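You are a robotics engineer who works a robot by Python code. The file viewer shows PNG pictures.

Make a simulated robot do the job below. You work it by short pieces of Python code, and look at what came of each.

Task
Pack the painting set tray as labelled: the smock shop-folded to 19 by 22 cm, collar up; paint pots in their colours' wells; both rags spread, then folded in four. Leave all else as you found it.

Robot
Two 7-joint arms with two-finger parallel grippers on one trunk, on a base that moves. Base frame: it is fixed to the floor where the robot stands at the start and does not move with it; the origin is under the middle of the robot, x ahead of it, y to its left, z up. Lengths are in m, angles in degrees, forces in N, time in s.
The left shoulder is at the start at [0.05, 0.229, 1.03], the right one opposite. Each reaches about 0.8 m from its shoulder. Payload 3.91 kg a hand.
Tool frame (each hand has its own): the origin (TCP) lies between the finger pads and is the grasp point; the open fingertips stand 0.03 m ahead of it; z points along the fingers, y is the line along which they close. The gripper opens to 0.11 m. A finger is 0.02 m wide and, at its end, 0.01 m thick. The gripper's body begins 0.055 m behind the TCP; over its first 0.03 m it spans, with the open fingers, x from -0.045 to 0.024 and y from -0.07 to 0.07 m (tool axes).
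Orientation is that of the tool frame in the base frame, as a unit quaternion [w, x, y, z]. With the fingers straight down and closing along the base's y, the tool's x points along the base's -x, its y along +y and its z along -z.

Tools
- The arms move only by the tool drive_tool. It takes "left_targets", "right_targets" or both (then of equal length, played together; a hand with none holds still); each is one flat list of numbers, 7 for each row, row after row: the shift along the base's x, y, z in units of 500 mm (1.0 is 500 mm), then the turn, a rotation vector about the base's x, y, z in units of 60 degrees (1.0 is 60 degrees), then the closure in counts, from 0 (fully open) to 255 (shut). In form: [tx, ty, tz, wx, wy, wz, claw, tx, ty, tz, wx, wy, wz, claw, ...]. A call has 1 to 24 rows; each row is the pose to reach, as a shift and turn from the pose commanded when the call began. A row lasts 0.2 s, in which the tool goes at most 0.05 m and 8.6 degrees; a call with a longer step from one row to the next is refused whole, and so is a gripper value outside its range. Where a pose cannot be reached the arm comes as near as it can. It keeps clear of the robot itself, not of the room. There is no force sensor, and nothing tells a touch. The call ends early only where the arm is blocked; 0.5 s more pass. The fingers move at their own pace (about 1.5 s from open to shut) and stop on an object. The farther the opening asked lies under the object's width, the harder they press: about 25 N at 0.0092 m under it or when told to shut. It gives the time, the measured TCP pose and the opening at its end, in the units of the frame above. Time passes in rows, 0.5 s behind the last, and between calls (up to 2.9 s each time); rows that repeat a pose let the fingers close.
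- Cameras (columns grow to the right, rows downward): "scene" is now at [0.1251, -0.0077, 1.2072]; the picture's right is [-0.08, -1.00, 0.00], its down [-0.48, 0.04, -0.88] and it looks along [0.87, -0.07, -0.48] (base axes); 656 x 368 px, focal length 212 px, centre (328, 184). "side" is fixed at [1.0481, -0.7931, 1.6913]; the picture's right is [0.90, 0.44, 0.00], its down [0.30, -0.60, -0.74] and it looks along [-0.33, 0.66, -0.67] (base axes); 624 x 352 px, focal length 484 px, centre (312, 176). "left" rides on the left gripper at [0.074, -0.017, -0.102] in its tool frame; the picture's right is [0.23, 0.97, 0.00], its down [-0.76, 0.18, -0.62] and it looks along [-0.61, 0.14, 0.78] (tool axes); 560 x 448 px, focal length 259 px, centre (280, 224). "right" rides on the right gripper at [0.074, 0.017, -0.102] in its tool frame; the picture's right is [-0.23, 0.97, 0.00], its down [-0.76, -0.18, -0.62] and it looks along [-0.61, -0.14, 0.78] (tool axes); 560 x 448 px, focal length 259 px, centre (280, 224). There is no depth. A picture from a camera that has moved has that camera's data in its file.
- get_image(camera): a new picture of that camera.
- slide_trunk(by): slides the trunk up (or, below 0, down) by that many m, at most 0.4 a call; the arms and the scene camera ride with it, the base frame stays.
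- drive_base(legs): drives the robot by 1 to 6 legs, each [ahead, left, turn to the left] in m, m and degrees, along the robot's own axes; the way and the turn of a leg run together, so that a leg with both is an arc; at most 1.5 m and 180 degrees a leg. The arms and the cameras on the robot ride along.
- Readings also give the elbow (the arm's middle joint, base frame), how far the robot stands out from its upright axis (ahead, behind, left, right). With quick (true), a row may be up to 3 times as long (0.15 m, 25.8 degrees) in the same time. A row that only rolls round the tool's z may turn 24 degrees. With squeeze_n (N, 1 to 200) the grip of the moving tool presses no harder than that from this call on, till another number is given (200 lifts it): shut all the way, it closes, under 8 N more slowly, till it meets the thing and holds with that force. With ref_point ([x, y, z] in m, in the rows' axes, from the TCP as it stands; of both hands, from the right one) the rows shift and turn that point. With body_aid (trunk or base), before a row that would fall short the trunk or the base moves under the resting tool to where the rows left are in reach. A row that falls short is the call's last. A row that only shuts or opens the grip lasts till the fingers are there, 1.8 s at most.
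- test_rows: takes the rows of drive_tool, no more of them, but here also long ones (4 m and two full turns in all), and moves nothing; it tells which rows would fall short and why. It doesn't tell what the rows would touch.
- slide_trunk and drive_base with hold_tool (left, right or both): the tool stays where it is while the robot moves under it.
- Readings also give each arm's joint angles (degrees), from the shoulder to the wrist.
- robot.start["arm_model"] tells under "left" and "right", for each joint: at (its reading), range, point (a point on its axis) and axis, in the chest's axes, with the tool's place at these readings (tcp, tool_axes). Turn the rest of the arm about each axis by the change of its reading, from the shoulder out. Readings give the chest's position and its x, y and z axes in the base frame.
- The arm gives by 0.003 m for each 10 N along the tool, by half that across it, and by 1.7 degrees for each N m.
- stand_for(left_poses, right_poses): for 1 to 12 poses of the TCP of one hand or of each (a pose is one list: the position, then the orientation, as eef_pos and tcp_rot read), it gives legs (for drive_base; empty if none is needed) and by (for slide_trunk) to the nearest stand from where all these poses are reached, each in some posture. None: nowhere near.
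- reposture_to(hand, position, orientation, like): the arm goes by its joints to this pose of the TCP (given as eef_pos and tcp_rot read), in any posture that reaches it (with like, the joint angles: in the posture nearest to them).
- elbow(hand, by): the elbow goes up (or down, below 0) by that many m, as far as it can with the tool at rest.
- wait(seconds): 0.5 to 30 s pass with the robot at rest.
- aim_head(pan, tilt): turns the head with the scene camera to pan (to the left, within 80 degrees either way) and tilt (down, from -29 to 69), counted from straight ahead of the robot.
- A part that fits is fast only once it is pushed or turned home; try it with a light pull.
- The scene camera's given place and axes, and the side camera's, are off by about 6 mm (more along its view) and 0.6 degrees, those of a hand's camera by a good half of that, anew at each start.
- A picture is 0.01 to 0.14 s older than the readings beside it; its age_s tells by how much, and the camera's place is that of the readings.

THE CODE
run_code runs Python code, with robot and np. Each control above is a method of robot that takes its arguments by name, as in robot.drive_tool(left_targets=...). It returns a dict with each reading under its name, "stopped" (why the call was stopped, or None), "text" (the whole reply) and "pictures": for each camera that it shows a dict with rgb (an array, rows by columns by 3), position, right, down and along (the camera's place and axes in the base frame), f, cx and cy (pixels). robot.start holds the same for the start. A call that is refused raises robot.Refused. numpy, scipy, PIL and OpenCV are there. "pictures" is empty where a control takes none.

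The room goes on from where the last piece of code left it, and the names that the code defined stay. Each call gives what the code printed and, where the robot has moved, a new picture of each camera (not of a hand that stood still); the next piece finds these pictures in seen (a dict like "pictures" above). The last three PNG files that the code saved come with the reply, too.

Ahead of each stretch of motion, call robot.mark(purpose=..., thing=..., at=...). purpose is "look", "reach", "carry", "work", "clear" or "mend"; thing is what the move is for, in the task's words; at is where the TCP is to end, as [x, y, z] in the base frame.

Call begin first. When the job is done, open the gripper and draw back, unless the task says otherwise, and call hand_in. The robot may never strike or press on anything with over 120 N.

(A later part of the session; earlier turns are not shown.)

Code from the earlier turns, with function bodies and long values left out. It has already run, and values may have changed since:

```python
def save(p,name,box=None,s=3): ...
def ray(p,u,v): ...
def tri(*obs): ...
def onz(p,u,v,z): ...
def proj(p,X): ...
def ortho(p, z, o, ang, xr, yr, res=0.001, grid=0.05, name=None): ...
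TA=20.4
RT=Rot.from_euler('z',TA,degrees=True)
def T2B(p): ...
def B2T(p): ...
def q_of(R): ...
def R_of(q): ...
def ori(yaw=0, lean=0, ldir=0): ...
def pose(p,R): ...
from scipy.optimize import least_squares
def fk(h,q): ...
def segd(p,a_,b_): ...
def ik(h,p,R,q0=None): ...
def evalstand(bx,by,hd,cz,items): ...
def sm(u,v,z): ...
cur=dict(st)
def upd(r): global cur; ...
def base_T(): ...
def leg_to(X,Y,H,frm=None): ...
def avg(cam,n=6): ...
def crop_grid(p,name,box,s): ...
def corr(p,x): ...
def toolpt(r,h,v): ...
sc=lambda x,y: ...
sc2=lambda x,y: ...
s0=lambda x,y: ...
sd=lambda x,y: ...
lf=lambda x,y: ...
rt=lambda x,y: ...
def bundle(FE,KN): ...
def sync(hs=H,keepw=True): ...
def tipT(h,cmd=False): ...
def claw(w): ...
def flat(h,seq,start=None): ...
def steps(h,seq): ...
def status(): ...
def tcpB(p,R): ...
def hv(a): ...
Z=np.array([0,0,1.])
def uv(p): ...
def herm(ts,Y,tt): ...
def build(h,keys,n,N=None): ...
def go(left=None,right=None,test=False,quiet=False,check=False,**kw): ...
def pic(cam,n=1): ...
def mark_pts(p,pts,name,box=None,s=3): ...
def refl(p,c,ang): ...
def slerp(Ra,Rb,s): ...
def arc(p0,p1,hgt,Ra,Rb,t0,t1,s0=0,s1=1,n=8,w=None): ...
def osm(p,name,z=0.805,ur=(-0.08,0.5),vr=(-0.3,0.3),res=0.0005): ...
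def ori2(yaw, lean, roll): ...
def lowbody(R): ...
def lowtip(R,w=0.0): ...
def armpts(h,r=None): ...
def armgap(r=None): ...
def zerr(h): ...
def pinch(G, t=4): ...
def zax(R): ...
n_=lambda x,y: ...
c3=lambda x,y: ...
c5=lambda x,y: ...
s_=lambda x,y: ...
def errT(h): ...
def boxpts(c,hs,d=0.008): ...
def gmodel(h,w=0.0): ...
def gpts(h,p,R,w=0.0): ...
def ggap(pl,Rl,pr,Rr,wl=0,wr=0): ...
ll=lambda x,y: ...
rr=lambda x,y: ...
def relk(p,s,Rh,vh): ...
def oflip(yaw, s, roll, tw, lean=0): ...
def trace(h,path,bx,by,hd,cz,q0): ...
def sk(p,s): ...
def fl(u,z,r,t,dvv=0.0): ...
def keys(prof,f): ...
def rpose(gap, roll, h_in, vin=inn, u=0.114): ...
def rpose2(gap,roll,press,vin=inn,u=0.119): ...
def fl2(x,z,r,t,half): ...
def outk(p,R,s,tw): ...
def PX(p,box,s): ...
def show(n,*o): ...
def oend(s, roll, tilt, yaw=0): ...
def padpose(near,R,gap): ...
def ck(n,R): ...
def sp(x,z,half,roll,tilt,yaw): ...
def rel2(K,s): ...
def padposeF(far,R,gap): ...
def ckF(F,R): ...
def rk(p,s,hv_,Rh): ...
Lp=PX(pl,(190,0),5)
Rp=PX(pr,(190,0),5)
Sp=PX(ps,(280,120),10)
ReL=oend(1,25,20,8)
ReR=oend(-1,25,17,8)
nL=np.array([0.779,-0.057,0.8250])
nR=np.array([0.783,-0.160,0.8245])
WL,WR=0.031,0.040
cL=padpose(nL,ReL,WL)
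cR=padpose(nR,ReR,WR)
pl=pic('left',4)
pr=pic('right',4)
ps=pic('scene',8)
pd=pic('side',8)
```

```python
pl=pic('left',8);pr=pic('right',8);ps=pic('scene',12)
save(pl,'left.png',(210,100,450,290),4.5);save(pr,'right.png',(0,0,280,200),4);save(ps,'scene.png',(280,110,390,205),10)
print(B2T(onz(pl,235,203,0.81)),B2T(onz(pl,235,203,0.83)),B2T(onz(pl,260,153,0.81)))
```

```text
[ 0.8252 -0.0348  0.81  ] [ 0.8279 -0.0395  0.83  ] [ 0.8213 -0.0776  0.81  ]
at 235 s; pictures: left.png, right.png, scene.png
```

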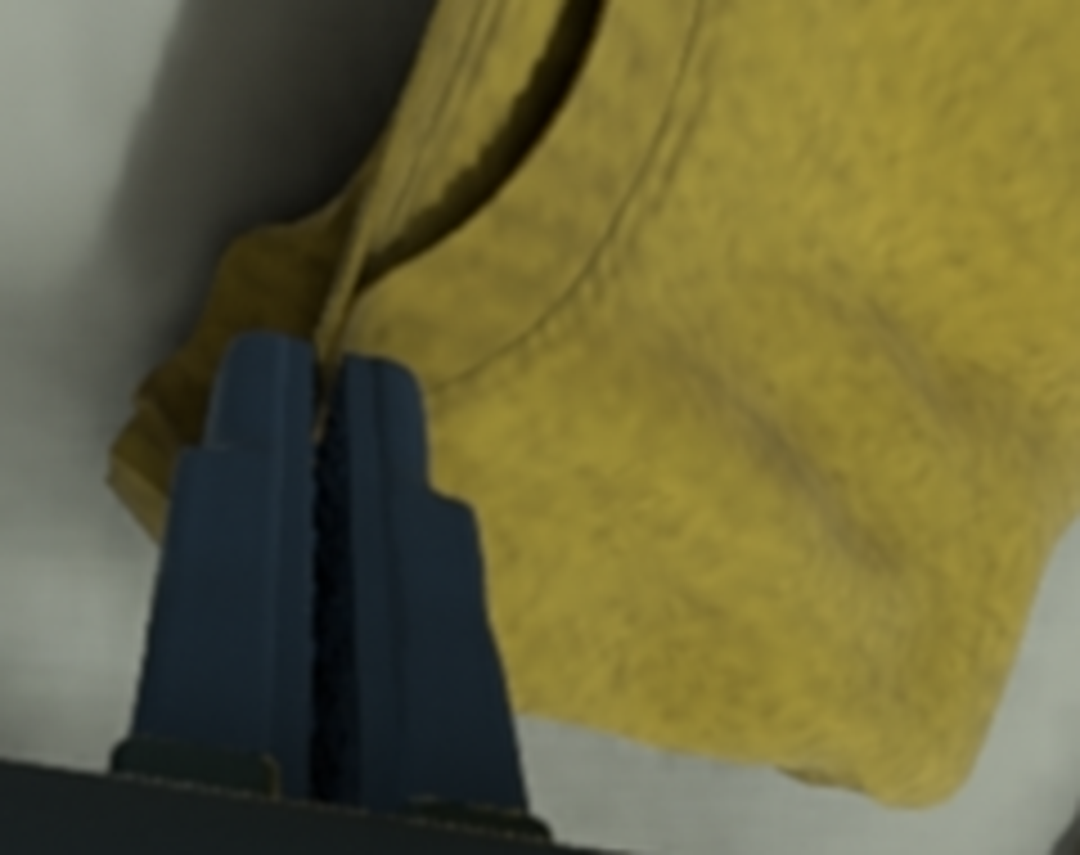

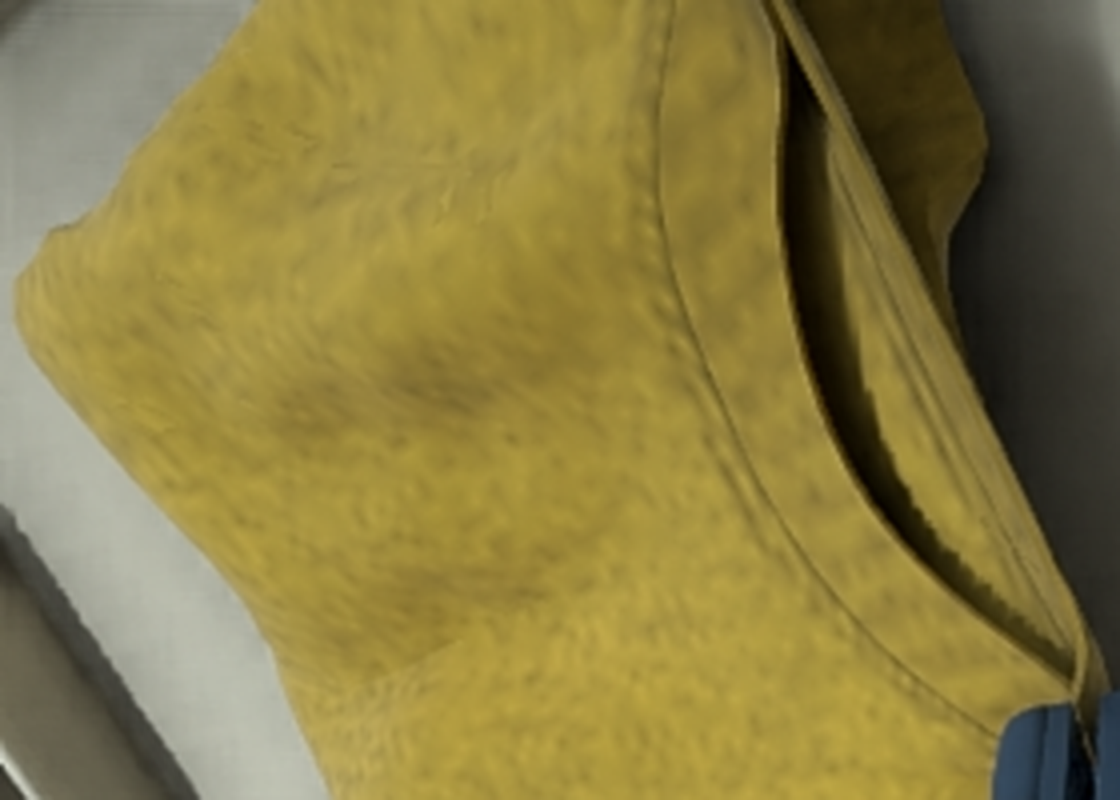

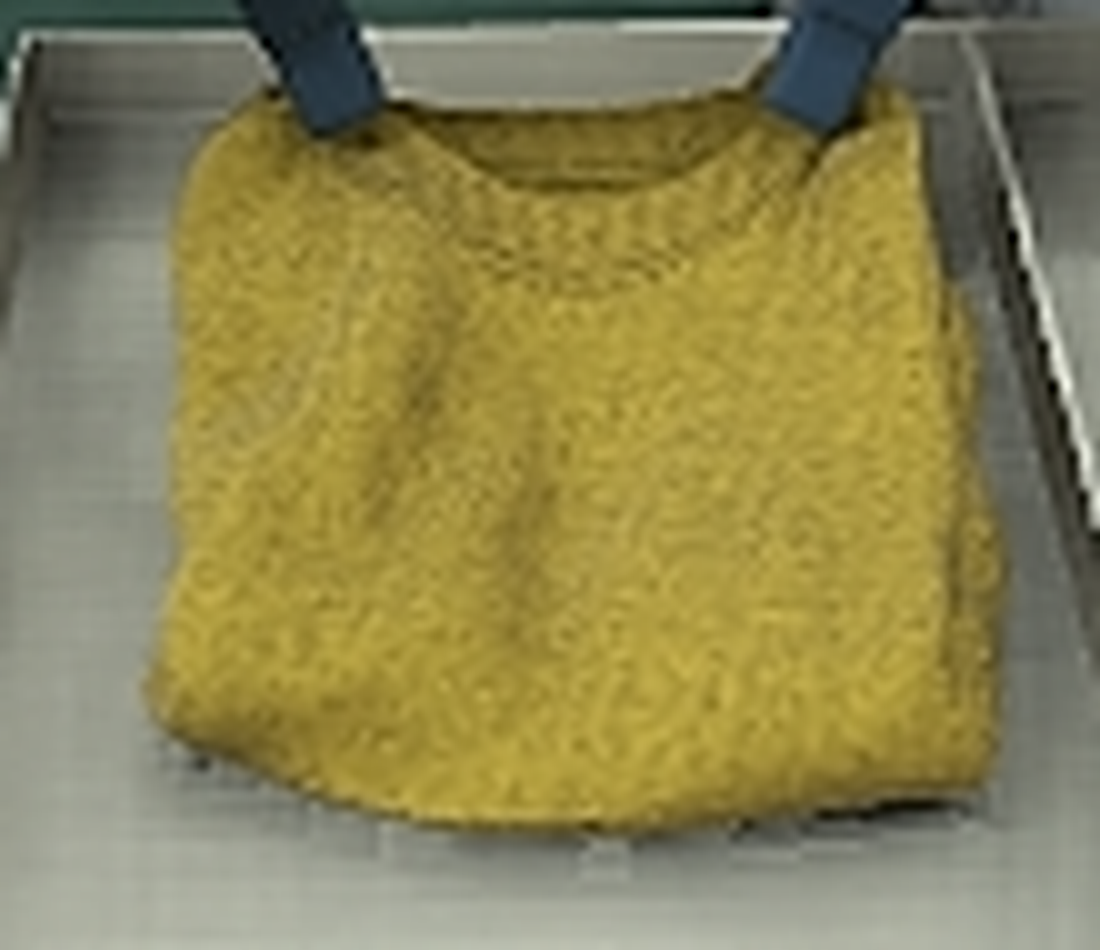

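```python
KL,KR=keys([(4,0.838,0.866,0.058,20,6,14),(7,0.850,0.848,0.058,19,8,14),(10,0.853,0.823,0.057,18,10,14)],sp)
go(KL,KR,check=True)
pl=pic('left',4);pr=pic('right',4);ps=pic('scene',8);pd=pic('side',8)
ortho(ps,0.815,(0,0),TA,(0.58,0.92),(-0.26,0.06),0.0004,0.05,'os.png');save(pd,'side.png',(300,120,430,210),8)
```

```text
rows 10
left tip [ 0.8529 -0.0644  0.8229] err [-0.0003 -0.0002 -0.0001] 0.4 w 0.0025 [87.3, 6.4, -81.8, 37.0, 102.0, -87.1, 132.9] elb z 1.0179
right tip [ 0.853  -0.1779  0.8264] err [-0.      0.     -0.0006] 0.5 w 0.0022 [95.9, 12.1, -106.1, 41.3, -54.5, 80.8, -53.0] elb z 1.055
at 238 s; pictures: scene, right, left, side, os.png, side.png
```

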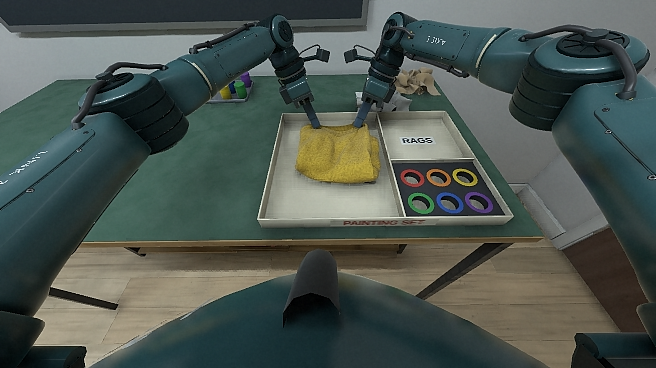

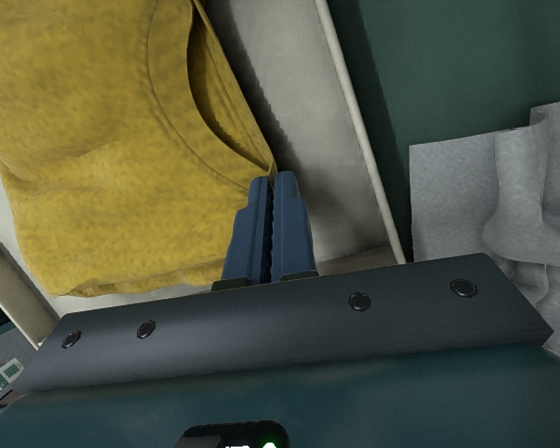

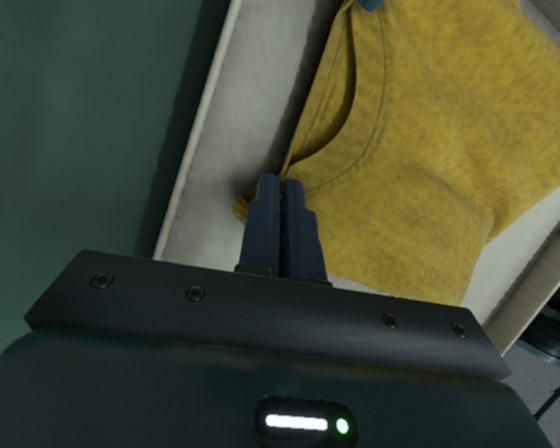

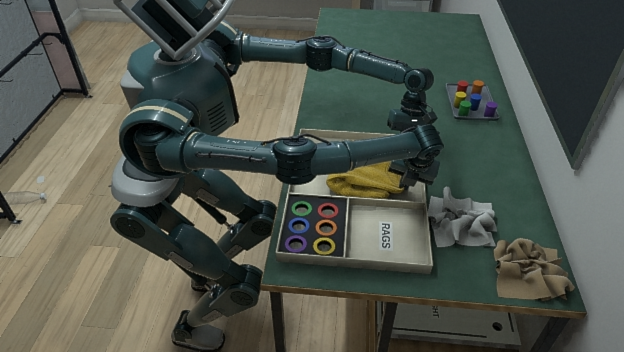

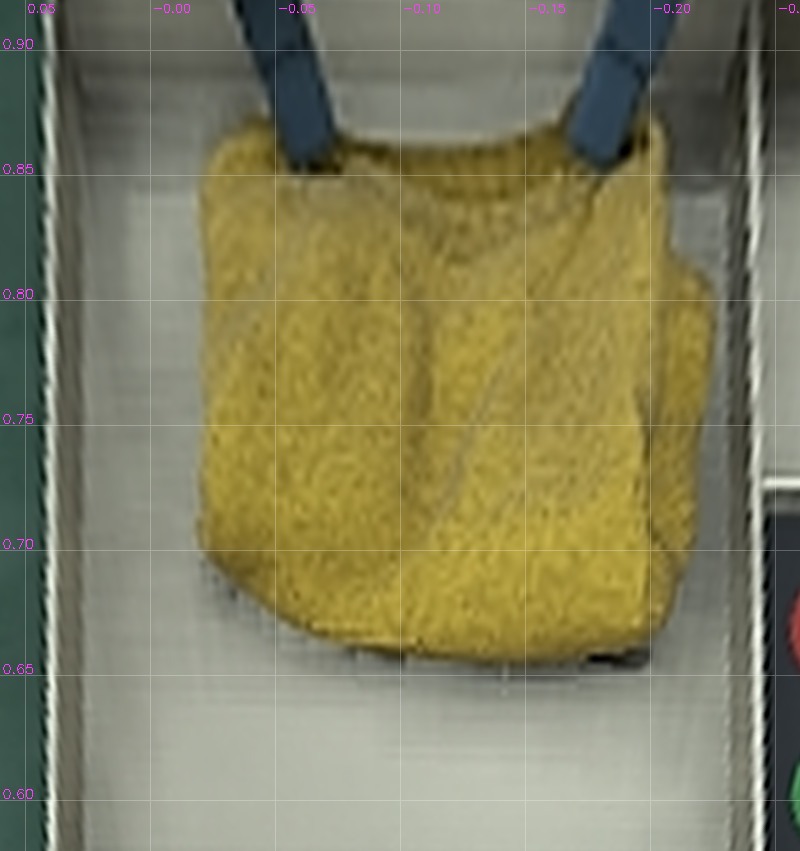

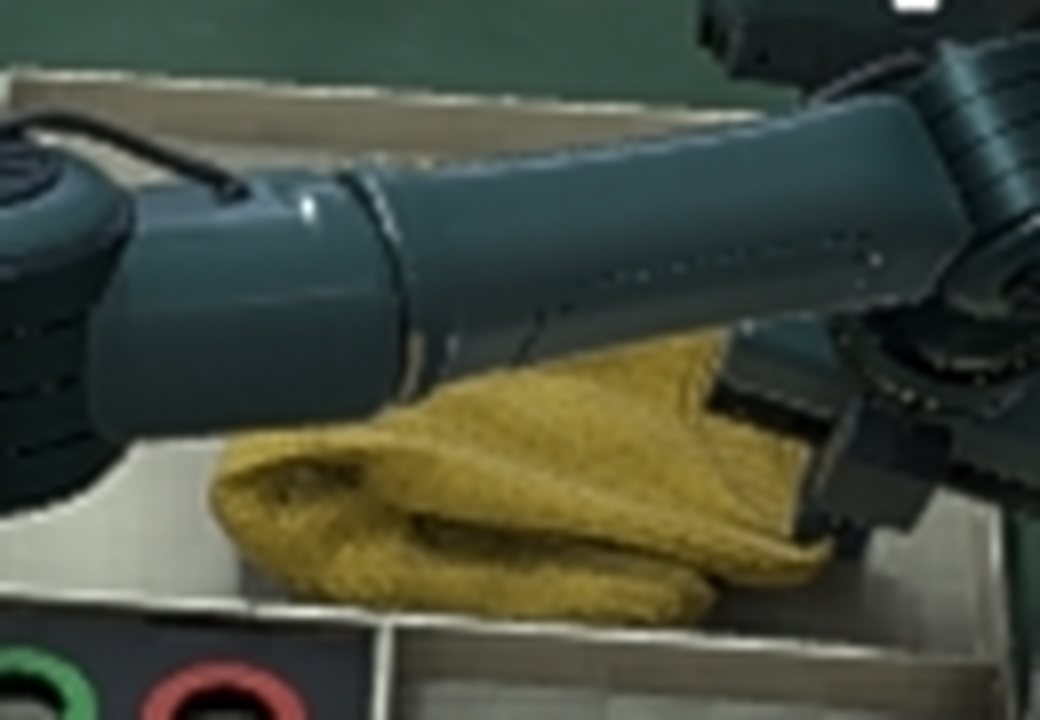

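```python
def onY(p,u,v,Y):
    o,d=ray(p,u,v);oT=B2T(o);dT=B2T(d);return oT+dT*(Y-oT[1])/dT[1]
Dp=PX(pd,(300,120),8)
for n,(x,y) in dict(nose=(213,490),top=(330,450),eye=(300,490),low=(330,600),sh=(828,548),hem=(712,595)).items(): print(n,[np.round(onY(*Dp(x,y),Y),3) for Y in (-0.195,-0.21)])
print('left hem corner',B2T(onz(pl,233,205,0.815)))
print('left fold corner',[np.round(B2T(onz(pl,461,303,z)),3) for z in (0.83,0.85)],[np.round(B2T(onz(ps,296,169,z)),3) for z in (0.815,0.83,0.85)])
pl=pic('left',8);pr=pic('right',8);ps=pic('scene',12)
save(pl,'left.png',(210,100,560,320),3);save(ps,'scene.png',(280,110,390,205),10)
```

```text
nose [array([ 0.651, -0.195,  0.838]), array([ 0.651, -0.21 ,  0.852])]
top [array([ 0.688, -0.195,  0.859]), array([ 0.688, -0.21 ,  0.873])]
eye [array([ 0.679, -0.195,  0.841]), array([ 0.679, -0.21 ,  0.855])]
low [array([ 0.69 , -0.195,  0.792]), array([ 0.691, -0.21 ,  0.807])]
sh [array([ 0.849, -0.195,  0.832]), array([ 0.847, -0.21 ,  0.846])]
hem [array([ 0.815, -0.195,  0.807]), array([ 0.813, -0.21 ,  0.822])]
left hem corner [ 0.8727 -0.0455  0.815 ]
left fold corner [array([ 0.671, -0.032,  0.83 ]), array([ 0.705, -0.04 ,  0.85 ])] [array([ 0.699, -0.022,  0.815]), array([ 0.685, -0.025,  0.83 ]), array([ 0.666, -0.03 ,  0.85 ])]
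at 238 s; pictures: left.png, scene.png
```

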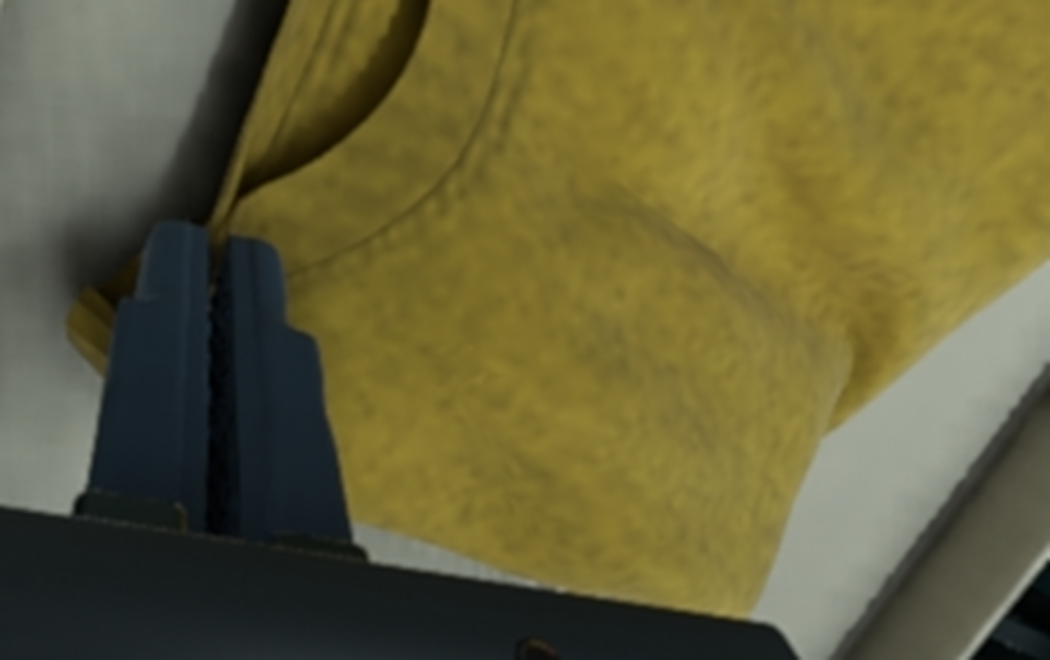

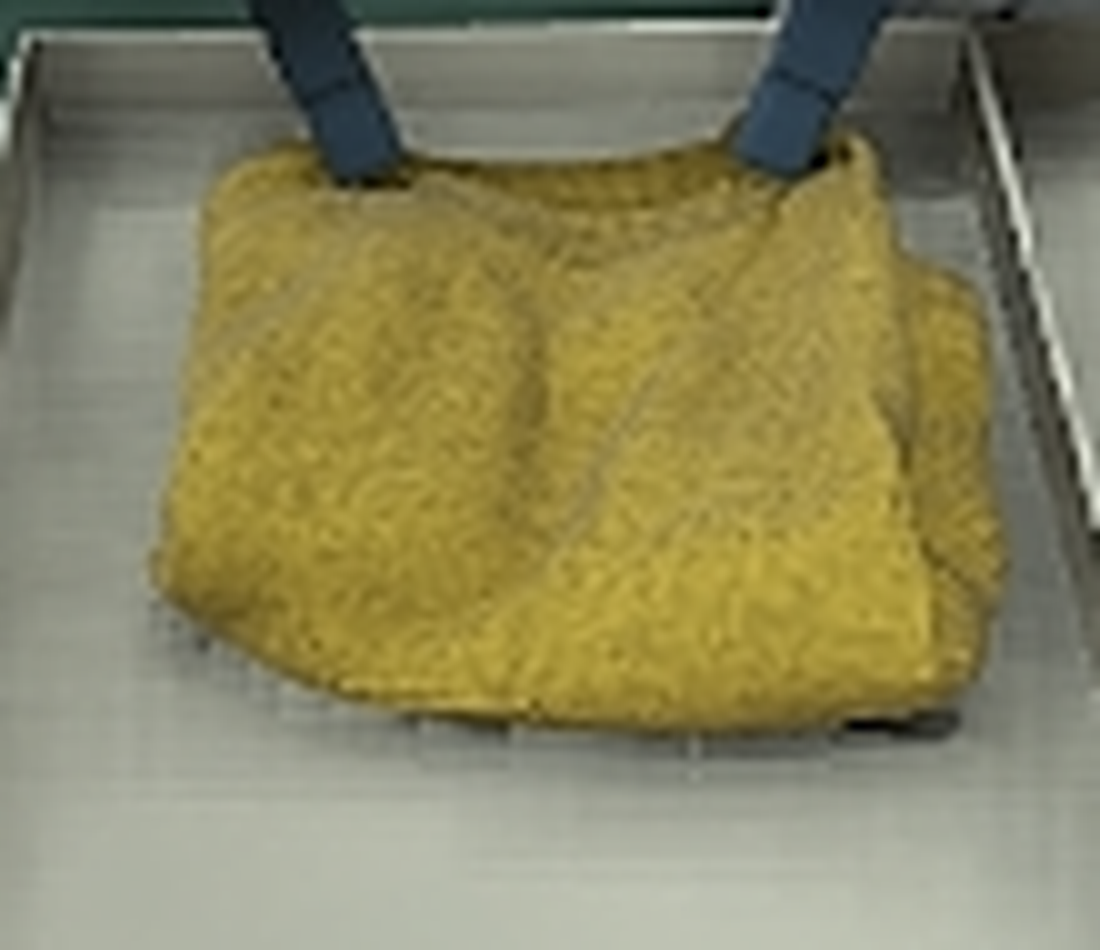

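```python
ycc=-0.123
KL,KR=keys([(2,0.848,0.822,0.057,18,10,14)],sp)
KL=[(2,KL[0][1]+np.array([-0.004,0,0]),KL[0][2],0.0)]
def rel3(K,s):
    _,p,R,_=K[-1];z=B2T(R.apply([0,0,1]))
    return K+[(3,p,R,0.004),(5,p+np.array([0.008,0,-0.001]),R,0.021),(8,p+np.array([0.008,0,0])-z*0.035,R,0.024),(13,np.array([0.79,ycc+s*0.115,0.94]),oend(s,16,0,8),0.03)]
KL=rel3(KL,1);KR=rel3(KR,-1)
robot.mark(purpose='clear',thing='smock',at=tcpB(KL[-1][1],KL[-1][2]))
go(KL,KR,check=True)
pl=pic('left',4);pr=pic('right',4);ps=pic('scene',8);pd=pic('side',8)
ortho(ps,0.82,(0,0),TA,(0.58,0.92),(-0.26,0.06),0.0004,0.05,'os.png');ortho(pl,0.825,(0,0),TA,(0.58,0.92),(-0.26,0.06),0.0004,0.05,'ol.png');ortho(pr,0.825,(0,0),TA,(0.58,0.92),(-0.26,0.06),0.0004,0.05,'or.png')
```

```text
rows 13
left tip [ 0.7902 -0.008   0.9397] err [ 0.0002 -0.0001 -0.0002] 0.3 w 0.03 [99.1, 27.7, -81.9, 75.1, 103.2, -90.4, 147.9] elb z 1.0779
right tip [ 0.7903 -0.238   0.94  ] err [ 0.0002 -0.     -0.    ] 0.2 w 0.0297 [114.1, 33.0, -106.8, 76.8, -59.3, 79.6, -42.0] elb z 1.1361
at 241 s; pictures: scene, right, left, side, os.png, ol.png, or.png
```

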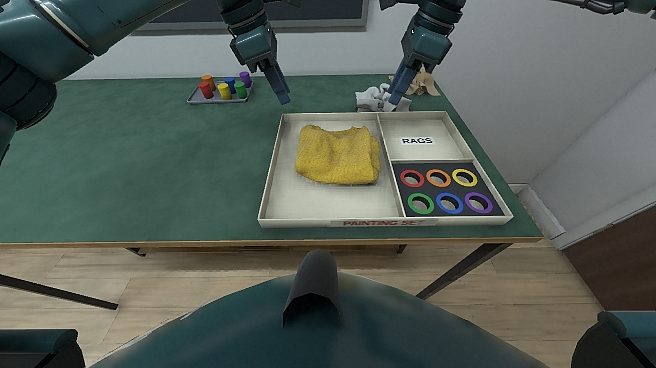

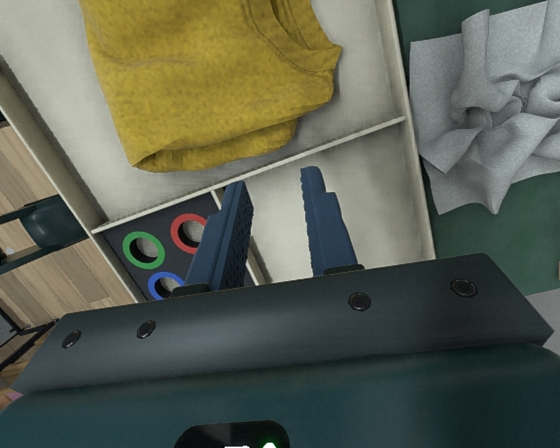

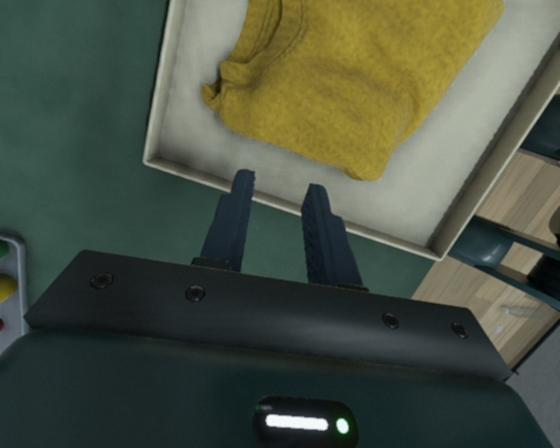

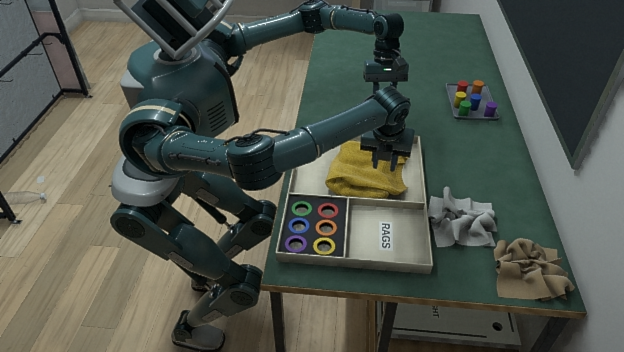

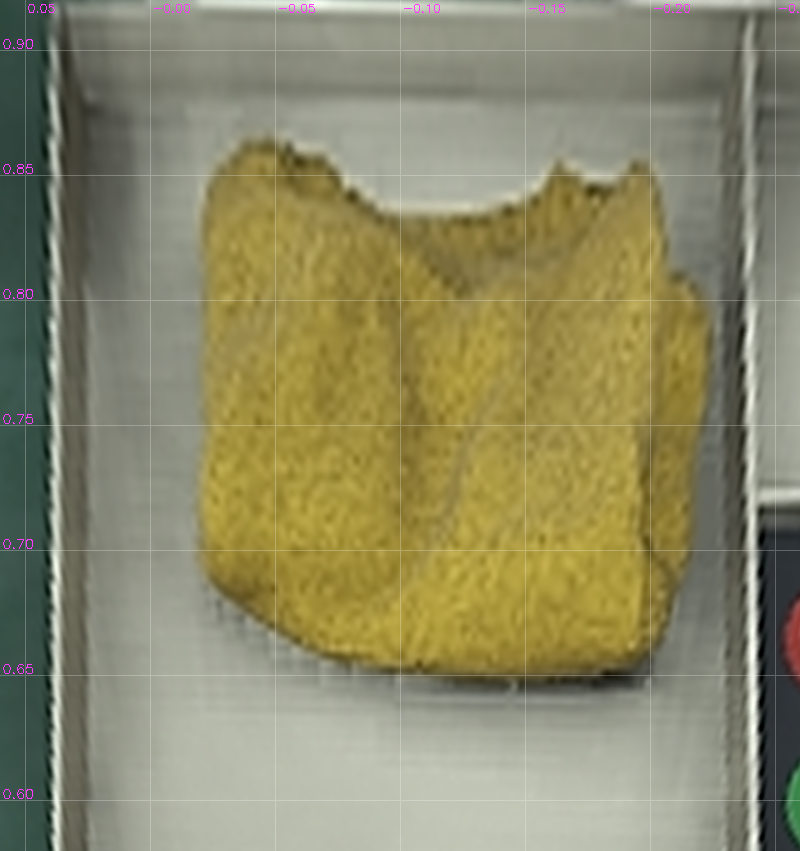

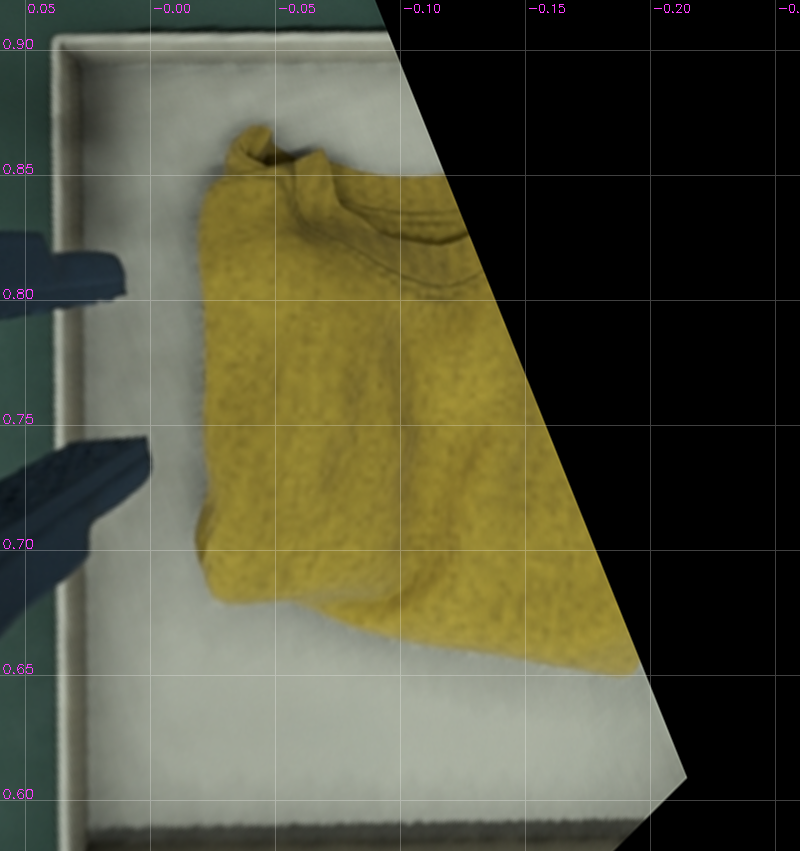

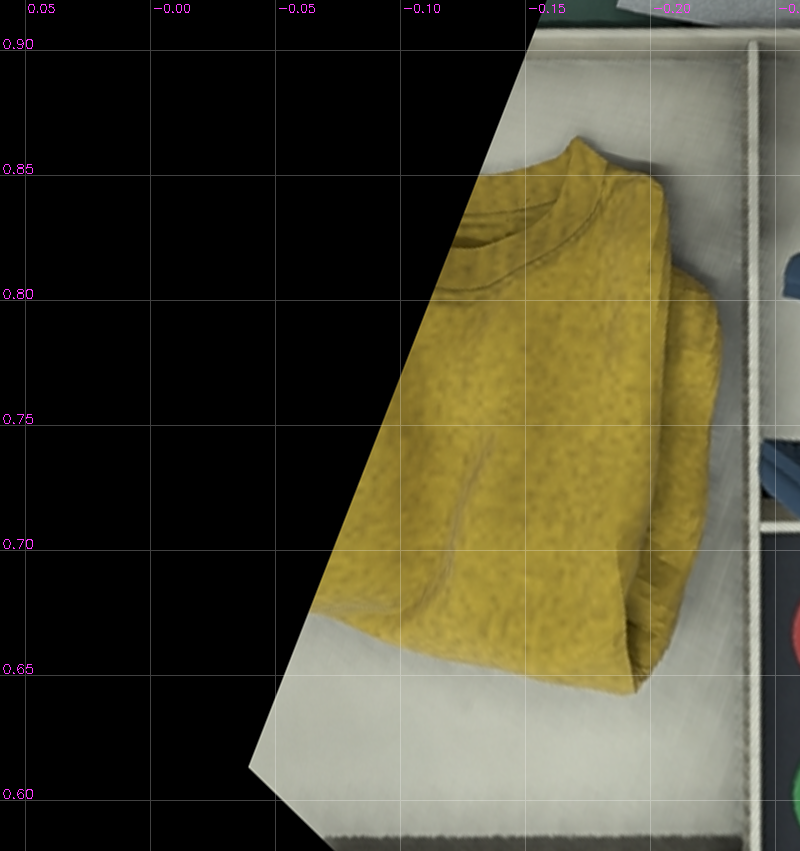

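```python
import cv2
pl=pic('left',8);pr=pic('right',8);ps=pic('scene',12);pd=pic('side',12)
save(pd,'side.png',(310,125,430,210),9);save(pl,'left.png',(190,0,510,200),3);save(ps,'scene.png',(280,110,390,205),10)
```

```text
at 241 s; pictures: side.png, left.png, scene.png
```

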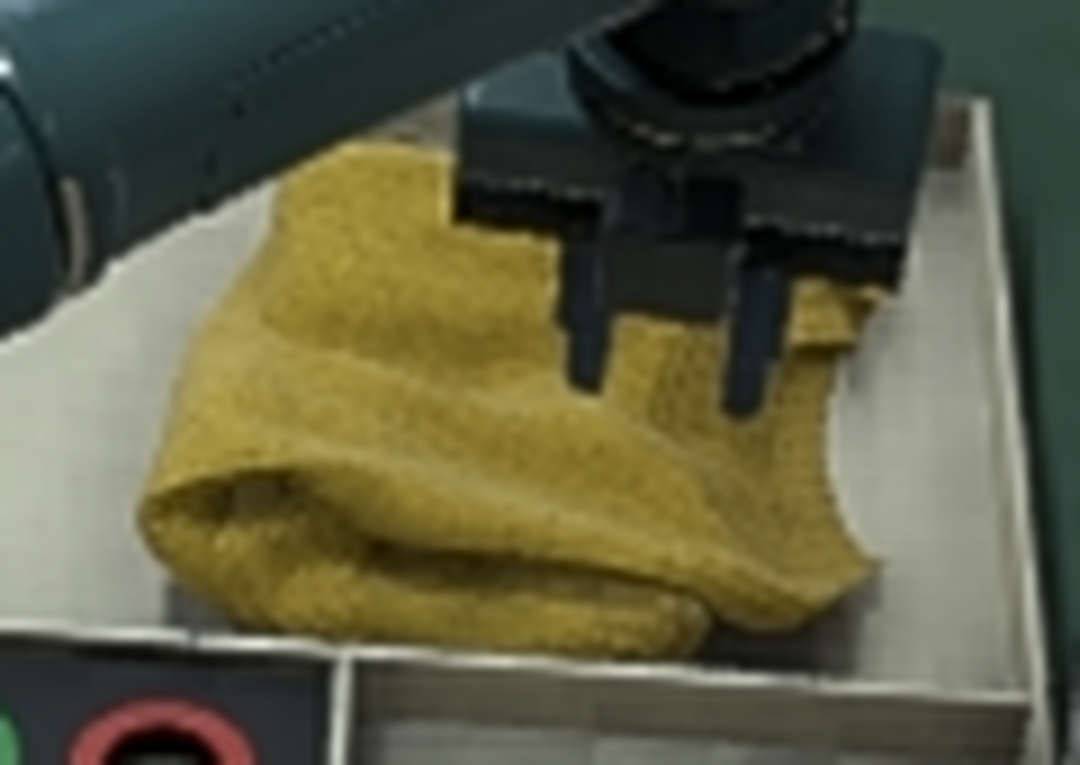

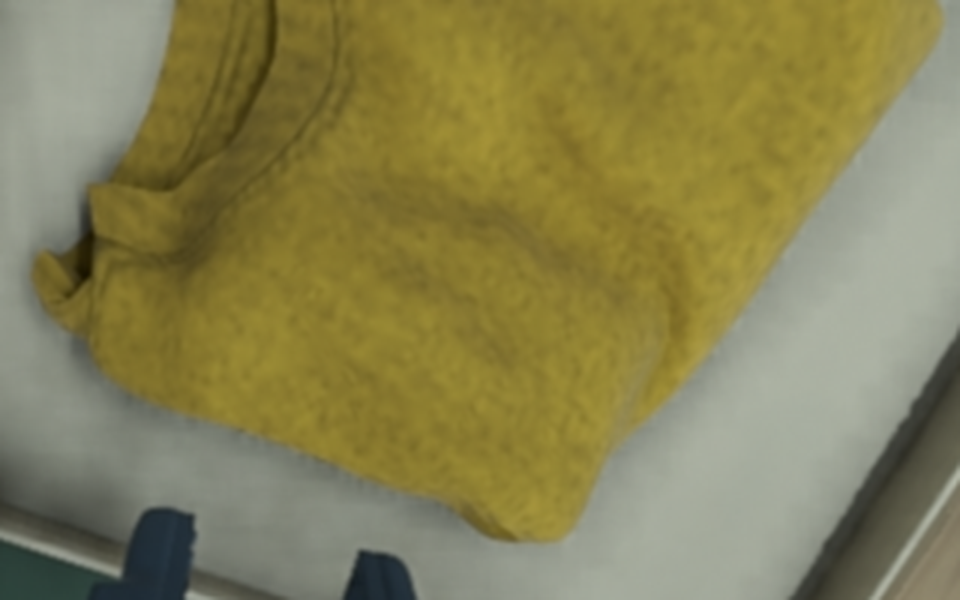

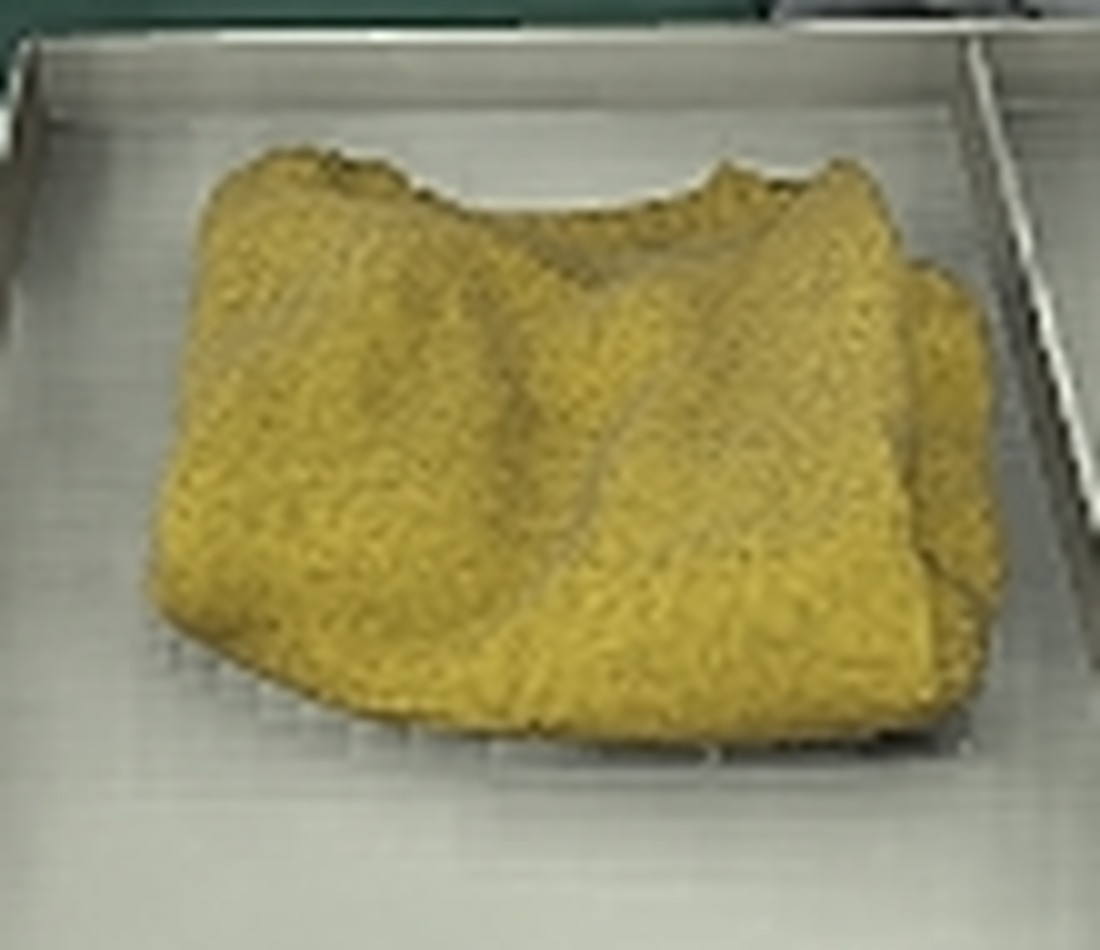

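```python
Dp=PX(pd,(310,125),9)
for n,(x,y),Ys in (('left top',(370,142),(-0.025,-0.035)),('right top',(300,455),(-0.185,-0.195)),('right nose',(138,515),(-0.19,-0.2)),('collar tip',(882,562),(-0.168,))): print(n,[np.round(onY(*Dp(x,y),Y),3) for Y in Ys])
# plane-sweep height map between the scene and the two hand cameras
def orth(p,z,xr,yr,res):
    X,Y=np.meshgrid(np.arange(xr[1],xr[0],-res),np.arange(yr[1],yr[0],-res),indexing='ij')
    P=RT.apply(np.stack([X.ravel(),Y.ravel(),np.full(X.size,z)],1))-p['position'];zz=P@p['along']
    u=(p['cx']+p['f']*(P@p['right'])/zz).reshape(X.shape).astype(np.float32);v=(p['cy']+p['f']*(P@p['down'])/zz).reshape(X.shape).astype(np.float32)
    return cv2.remap(np.asarray(p['rgb'],np.float32),u,v,cv2.INTER_LINEAR,borderValue=(-1,-1,-1))
```

```text
left top [array([ 0.706, -0.025,  0.844]), array([ 0.706, -0.035,  0.851])]
right top [array([ 0.693, -0.185,  0.853]), array([ 0.693, -0.195,  0.862])]
right nose [array([ 0.647, -0.19 ,  0.83 ]), array([ 0.648, -0.2  ,  0.839])]
collar tip [array([ 0.865, -0.168,  0.812])]
at 241 s; pictures: none, as the robot has not moved
```

```python
save(pd,'side.png',(435,70,510,130),12);save(ps,'scene.png',(180,62,262,112),12)
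wells0={'red':(0.665,-0.281),'orange':(0.665,-0.336),'yellow':(0.665,-0.392),'green':(0.599,-0.281),'blue':(0.599,-0.336),'purple':(0.599,-0.392)}
def tipTCP(p,R): return B2T(np.array(tcpB(np.array(p),R)))
for (bx,by,hd) in ((0.31,-0.03,-35),(0.33,-0.05,-30),(0.33,0.0,-40)):
  for lean in (20,):
    print(bx,by,hd,lean)
    it=[]
    for p,yaw in (((1.11,0.325,0.835),10),((1.13,0.187,0.835),0)):
        R=ori2(yaw,lean,0);it.append(('left',tipTCP(p,R),R))
    for p,yaw in (((0.599,-0.392,0.835),-90),((0.665,-0.392,0.835),-90),((0.599,-0.281,0.835),-90),((0.599,-0.392,0.835),-45),((0.599,-0.281,0.835),-45)):
        R=ori2(yaw,lean,0);it.append(('left',tipTCP(p,R),R))
    evalstand(bx,by,hd,1.03,it)
print(cur['stands out'],cur['trunk travel left (down, up)'])
```

```text
0.31 -0.03 -35 20
   left [1.1   0.323 0.863] err 0.000 0.0 [ 79  73 -68  42  75 -76  13] elbow [ 0.16  0.52 -0.01] clear 0.54
   left [1.12  0.187 0.863] err 0.000 0.0 [ 83  63 -73  47  74 -76  18] elbow [ 0.21  0.5  -0.01] clear 0.53
   left [ 0.599 -0.382  0.863] err 0.000 0.0 [ 92   4 -91  90  82 -73  33] elbow [0.36 0.23 0.01] clear 0.37
   left [ 0.665 -0.382  0.863] err 0.000 0.0 [ 91   8 -89  84  83 -73  21] elbow [0.36 0.25 0.  ] clear 0.40
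   left [ 0.599 -0.271  0.863] err 0.000 0.0 [ 95  21 -93 117  80 -72  43] elbow [0.35 0.32 0.03] clear 0.32
   left [ 0.592 -0.385  0.863] err 0.000 0.0 [ 98  -5 -96  86  79 -81  83] elbow [0.35 0.18 0.04] clear 0.34
   left [ 0.592 -0.274  0.863] err 0.000 0.0 [ 105   10 -100  115   80  -79   97] elbow [0.35 0.26 0.07] clear 0.29
0.33 -0.05 -30 20
   left [1.1   0.323 0.863] err 0.000 0.0 [ 80  70 -69  45  75 -76  14] elbow [ 0.17  0.51 -0.01] clear 0.54
   left [1.12  0.187 0.863] err 0.000 0.0 [ 82  60 -72  50  74 -77  19] elbow [ 0.22  0.49 -0.02] clear 0.53
   left [ 0.599 -0.382  0.863] err 0.000 0.0 [ 93  -1 -91  92  82 -72  34] elbow [0.36 0.2  0.02] clear 0.34
   left [ 0.665 -0.382  0.863] err 0.000 0.0 [ 91   4 -89  86  84 -72  23] elbow [0.36 0.23 0.01] clear 0.38
   left [ 0.599 -0.271  0.863] err 0.000 0.0 [ 96  16 -93 118  81 -71  44] elbow [0.35 0.3  0.03] clear 0.29
   left [ 0.592 -0.385  0.863] err 0.000 0.0 [ 99 -10 -96  88  79 -81  85] elbow [0.35 0.16 0.05] clear 0.32
   left [ 0.592 -0.274  0.863] err 0.000 0.0 [105   5 -99 116  80 -78  98] elbow [0.35 0.24 0.08] clear 0.26
0.33 0.0 -40 20
   left [1.1   0.323 0.863] err 0.000 0.0 [ 59  87 -54  61  78 -75  24] elbow [ 0.08  0.54 -0.01] clear 0.54
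   left [1.12  0.187 0.863] err 0.000 0.0 [ 79  75 -72  63  75 -77  28] elbow [ 0.15  0.52 -0.01] clear 0.54
   left [ 0.599 -0.382  0.863] err 0.000 0.0 [ 93   3 -91  88  81 -73  36] elbow [0.36 0.23 0.01] clear 0.37
   left [ 0.665 -0.382  0.863] err 0.000 0.0 [ 91   9 -89  83  82 -73  25] elbow [0.36 0.26 0.  ] clear 0.41
   left [ 0.599 -0.271  0.863] err 0.000 0.0 [ 96  20 -93 116  80 -73  48] elbow [0.35 0.32 0.03] clear 0.32
   left [ 0.592 -0.385  0.863] err 0.000 0.0 [ 98  -6 -97  83  79 -82  86] elbow [0.35 0.18 0.04] clear 0.35
   left [ 0.592 -0.274  0.863] err 0.000 0.0 [ 105    8 -101  112   81  -80  100] elbow [0.35 0.26 0.08] clear 0.29
[0.6, 0.3, 0.42, 0.45] [-0.25, 0.253]
at 241 s; pictures: side.png, scene.png
```

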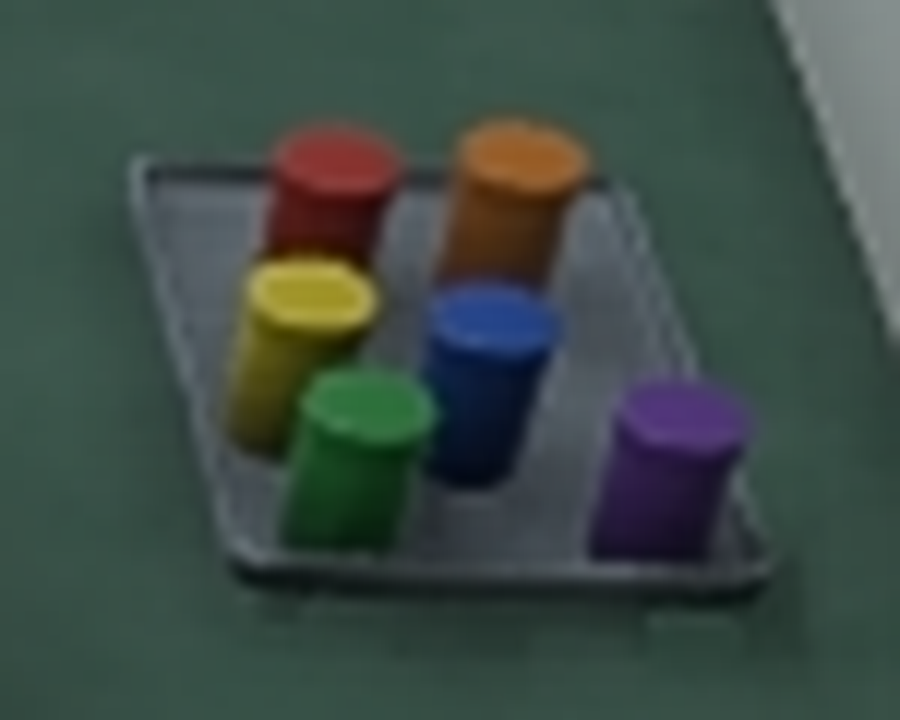

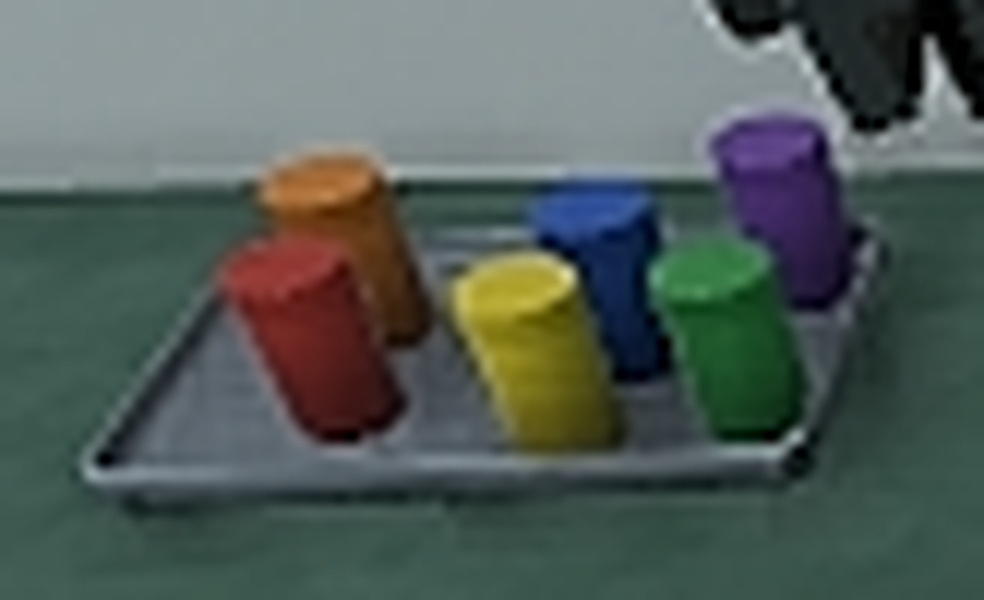

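```python
Dp=PX(pd,(435,70),12);Sp=PX(ps,(180,62),12)
pots={}
for n,d,s in (('red',(337,160),(286,268)),('orange',(522,156),(322,181)),('yellow',(312,294),(516,282)),('blue',(494,320),(592,208)),('green',(369,404),(712,270)),('purple',(683,413),(770,143))):
    pots[n]=show(n,Dp(*d),Sp(*s))
from scipy import ndimage as ndi
HUE={'red':0,'orange':26,'yellow':53,'green':128,'blue':222,'purple':275}
def cmask(rgb,n,smin=0.4,vmin=45,dh=11):
    hsv=cv2.cvtColor(np.clip(rgb,0,255).astype(np.float32)/255,cv2.COLOR_RGB2HSV)
    d=np.abs((hsv[...,0]-HUE[n]+180)%360-180)
    return (d<(dh if n in('red','orange','yellow') else 20))&(hsv[...,1]>smin)&(hsv[...,2]*255>vmin)
def ringfit(p,n,c0,z,res=0.0004):
    xr=(c0[0]-0.04,c0[0]+0.04);yr=(c0[1]-0.04,c0[1]+0.04);im=orth(p,z,xr,yr,res);m=cmask(im,n)
    I,J=np.nonzero(m);P=np.stack([xr[1]-I*res,yr[1]-J*res],1)
    if len(P)<200: return None
    c=P.mean(0)
    for _ in range(4):
        r=np.linalg.norm(P-c,axis=1);k=(r>0.010)&(r<0.031)
        s=least_squares(lambda q:np.linalg.norm(P[k]-q[:2],axis=1)-q[2],[*c,0.02]);c=s.x[:2]
    r=np.linalg.norm(P[k]-c,axis=1)
    return c,np.percentile(r,[2,98]),len(r)
for n,c0 in wells0.items():
    a=ringfit(ps,n,c0,0.818);b=ringfit(pd,n,c0,0.818);c=ringfit(pr,n,c0,0.818)
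    x,e=tri((ps,*proj(ps,T2B((*a[0],0.818)))),(pd,*proj(pd,T2B((*b[0],0.818)))))
    print(n,np.round(B2T(x),4),e,np.round(a[1],4),np.round(b[1],4),None if c is None else (np.round(c[0],4),np.round(c[1],4),c[2]))
```

```text
red [1.0593 0.3136 0.8475] [0.0009, 0.0009]
orange [1.1103 0.3217 0.8478] [0.0004, 0.0004]
yellow [1.0442 0.2441 0.8489] [0.0001, 0.0001]
blue [1.091  0.2382 0.8475] [0.0002, 0.0002]
green [1.0529 0.1942 0.8476] [0.0003, 0.0003]
purple [1.1335 0.1992 0.8467] [0.0007, 0.0007]
red [ 0.6633 -0.2793  0.8193] [0.0024, 0.0024] [0.0161 0.0266] [0.0156 0.0273] (array([ 0.6621, -0.283 ]), array([0.0166, 0.0258]), 4992)
orange [ 0.6635 -0.3362  0.8195] [0.0025, 0.0025] [0.0162 0.0276] [0.0151 0.0282] None
yellow [ 0.6639 -0.3933  0.8194] [0.0025, 0.0025] [0.0161 0.0273] [0.0152 0.0282] None
green [ 0.5979 -0.2801  0.8186] [0.0023, 0.0023] [0.0168 0.0269] [0.0158 0.0281] (array([ 0.5961, -0.2833]), array([0.0169, 0.0261]), 7688)
blue [ 0.5976 -0.3368  0.8192] [0.0026, 0.0026] [0.016 0.028] [0.0155 0.029 ] (array([ 0.5967, -0.3408]), array([0.0169, 0.0277]), 5615)
purple [ 0.5982 -0.3943  0.8186] [0.0027, 0.0027] [0.0165 0.0262] [0.016  0.0254] None
at 241 s; pictures: none, as the robot has not moved
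```

```python
wells={n:np.array([x,y]) for n,(x,y) in {'red':(0.6630,-0.2805),'orange':(0.6633,-0.3375),'yellow':(0.6636,-0.3945),'green':(0.5973,-0.2810),'blue':(0.5974,-0.3380),'purple':(0.5978,-0.3950)}.items()}
LEAN=16;GD=0.012
def tip_for(cap,R): return np.array([cap[0],cap[1],cap[2]-0.003])+B2T(R.apply([0,0,GD]))
Ry=ori2(-32,LEAN,0)
robot.mark(purpose='reach',thing='yellow paint pot',at=tcpB(tip_for(pots['yellow'],Ry),Ry))
r=upd(robot.drive_base(legs=[leg_to(0.32,-0.03,-35)],hold_tool='left'));print(r['stopped']);sync();status();print(base_T())
```

```text
None
left tip [ 0.7904 -0.0076  0.9392] err [0. 0. 0.] 0.0 w 0.03 [98.8, 60.2, -78.3, 108.0, 103.4, -91.0, 170.3] elb z 1.06
right tip [ 0.7412 -0.3855  0.9395] err [0. 0. 0.] 0.0 w 0.0297 [114.1, 33.0, -106.8, 76.7, -59.3, 79.6, -42.0] elb z 1.1351
[  0.2876  -0.05   -22.4   ]
at 245 s; pictures: scene, right, side
```

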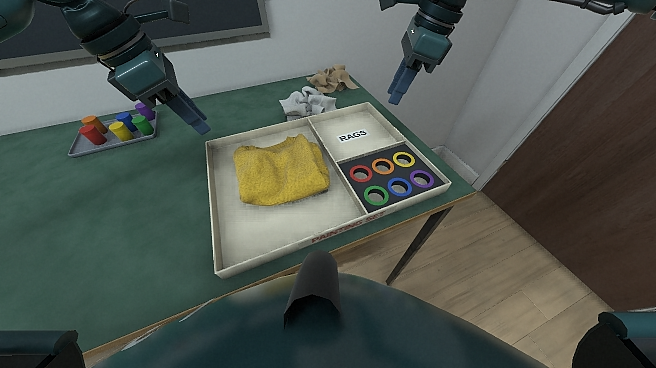

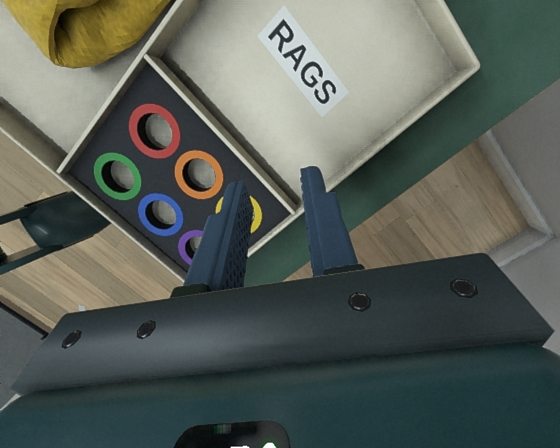

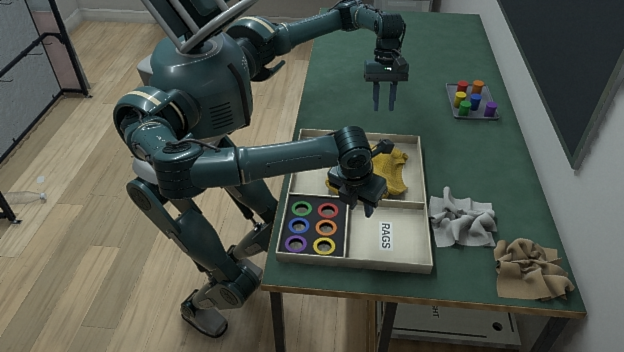

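```python
pr=pic('right',6)
for n,c0 in wells.items():
    c=ringfit(pr,n,c0,0.819);print(n,None if c is None else (np.round(c[0],4),np.round(c[1],4),c[2]))
ortho(pr,0.819,(0,0),TA,(0.55,0.72),(-0.44,-0.23),0.0002,0.05,'or.png')
r=upd(robot.drive_base(legs=[leg_to(0.32,-0.03,-35)]));print(r['stopped']);sync();status();print(base_T())
```

```text
red (array([ 0.6634, -0.2826]), array([0.0169, 0.0255]), 7290)
orange (array([ 0.6635, -0.3397]), array([0.0167, 0.0259]), 7956)
yellow (array([ 0.6631, -0.3958]), array([0.0181, 0.027 ]), 2895)
green (array([ 0.5974, -0.2829]), array([0.0171, 0.0257]), 7183)
blue (array([ 0.5975, -0.3398]), array([0.0167, 0.0265]), 8458)
purple (array([ 0.5981, -0.3976]), array([0.0175, 0.0261]), 3091)
None
left tip [ 0.8198 -0.0977  0.9397] err [0. 0. 0.] 0.0 w 0.03 [98.8, 60.1, -78.4, 107.9, 103.4, -91.0, 170.3] elb z 1.06
right tip [ 0.6893 -0.4557  0.94  ] err [0. 0. 0.] 0.0 w 0.0297 [114.1, 33.0, -106.8, 76.7, -59.3, 79.6, -42.0] elb z 1.135
[  0.3179  -0.0304 -34.9   ]
at 246 s; pictures: scene, right, left, side, or.png
```

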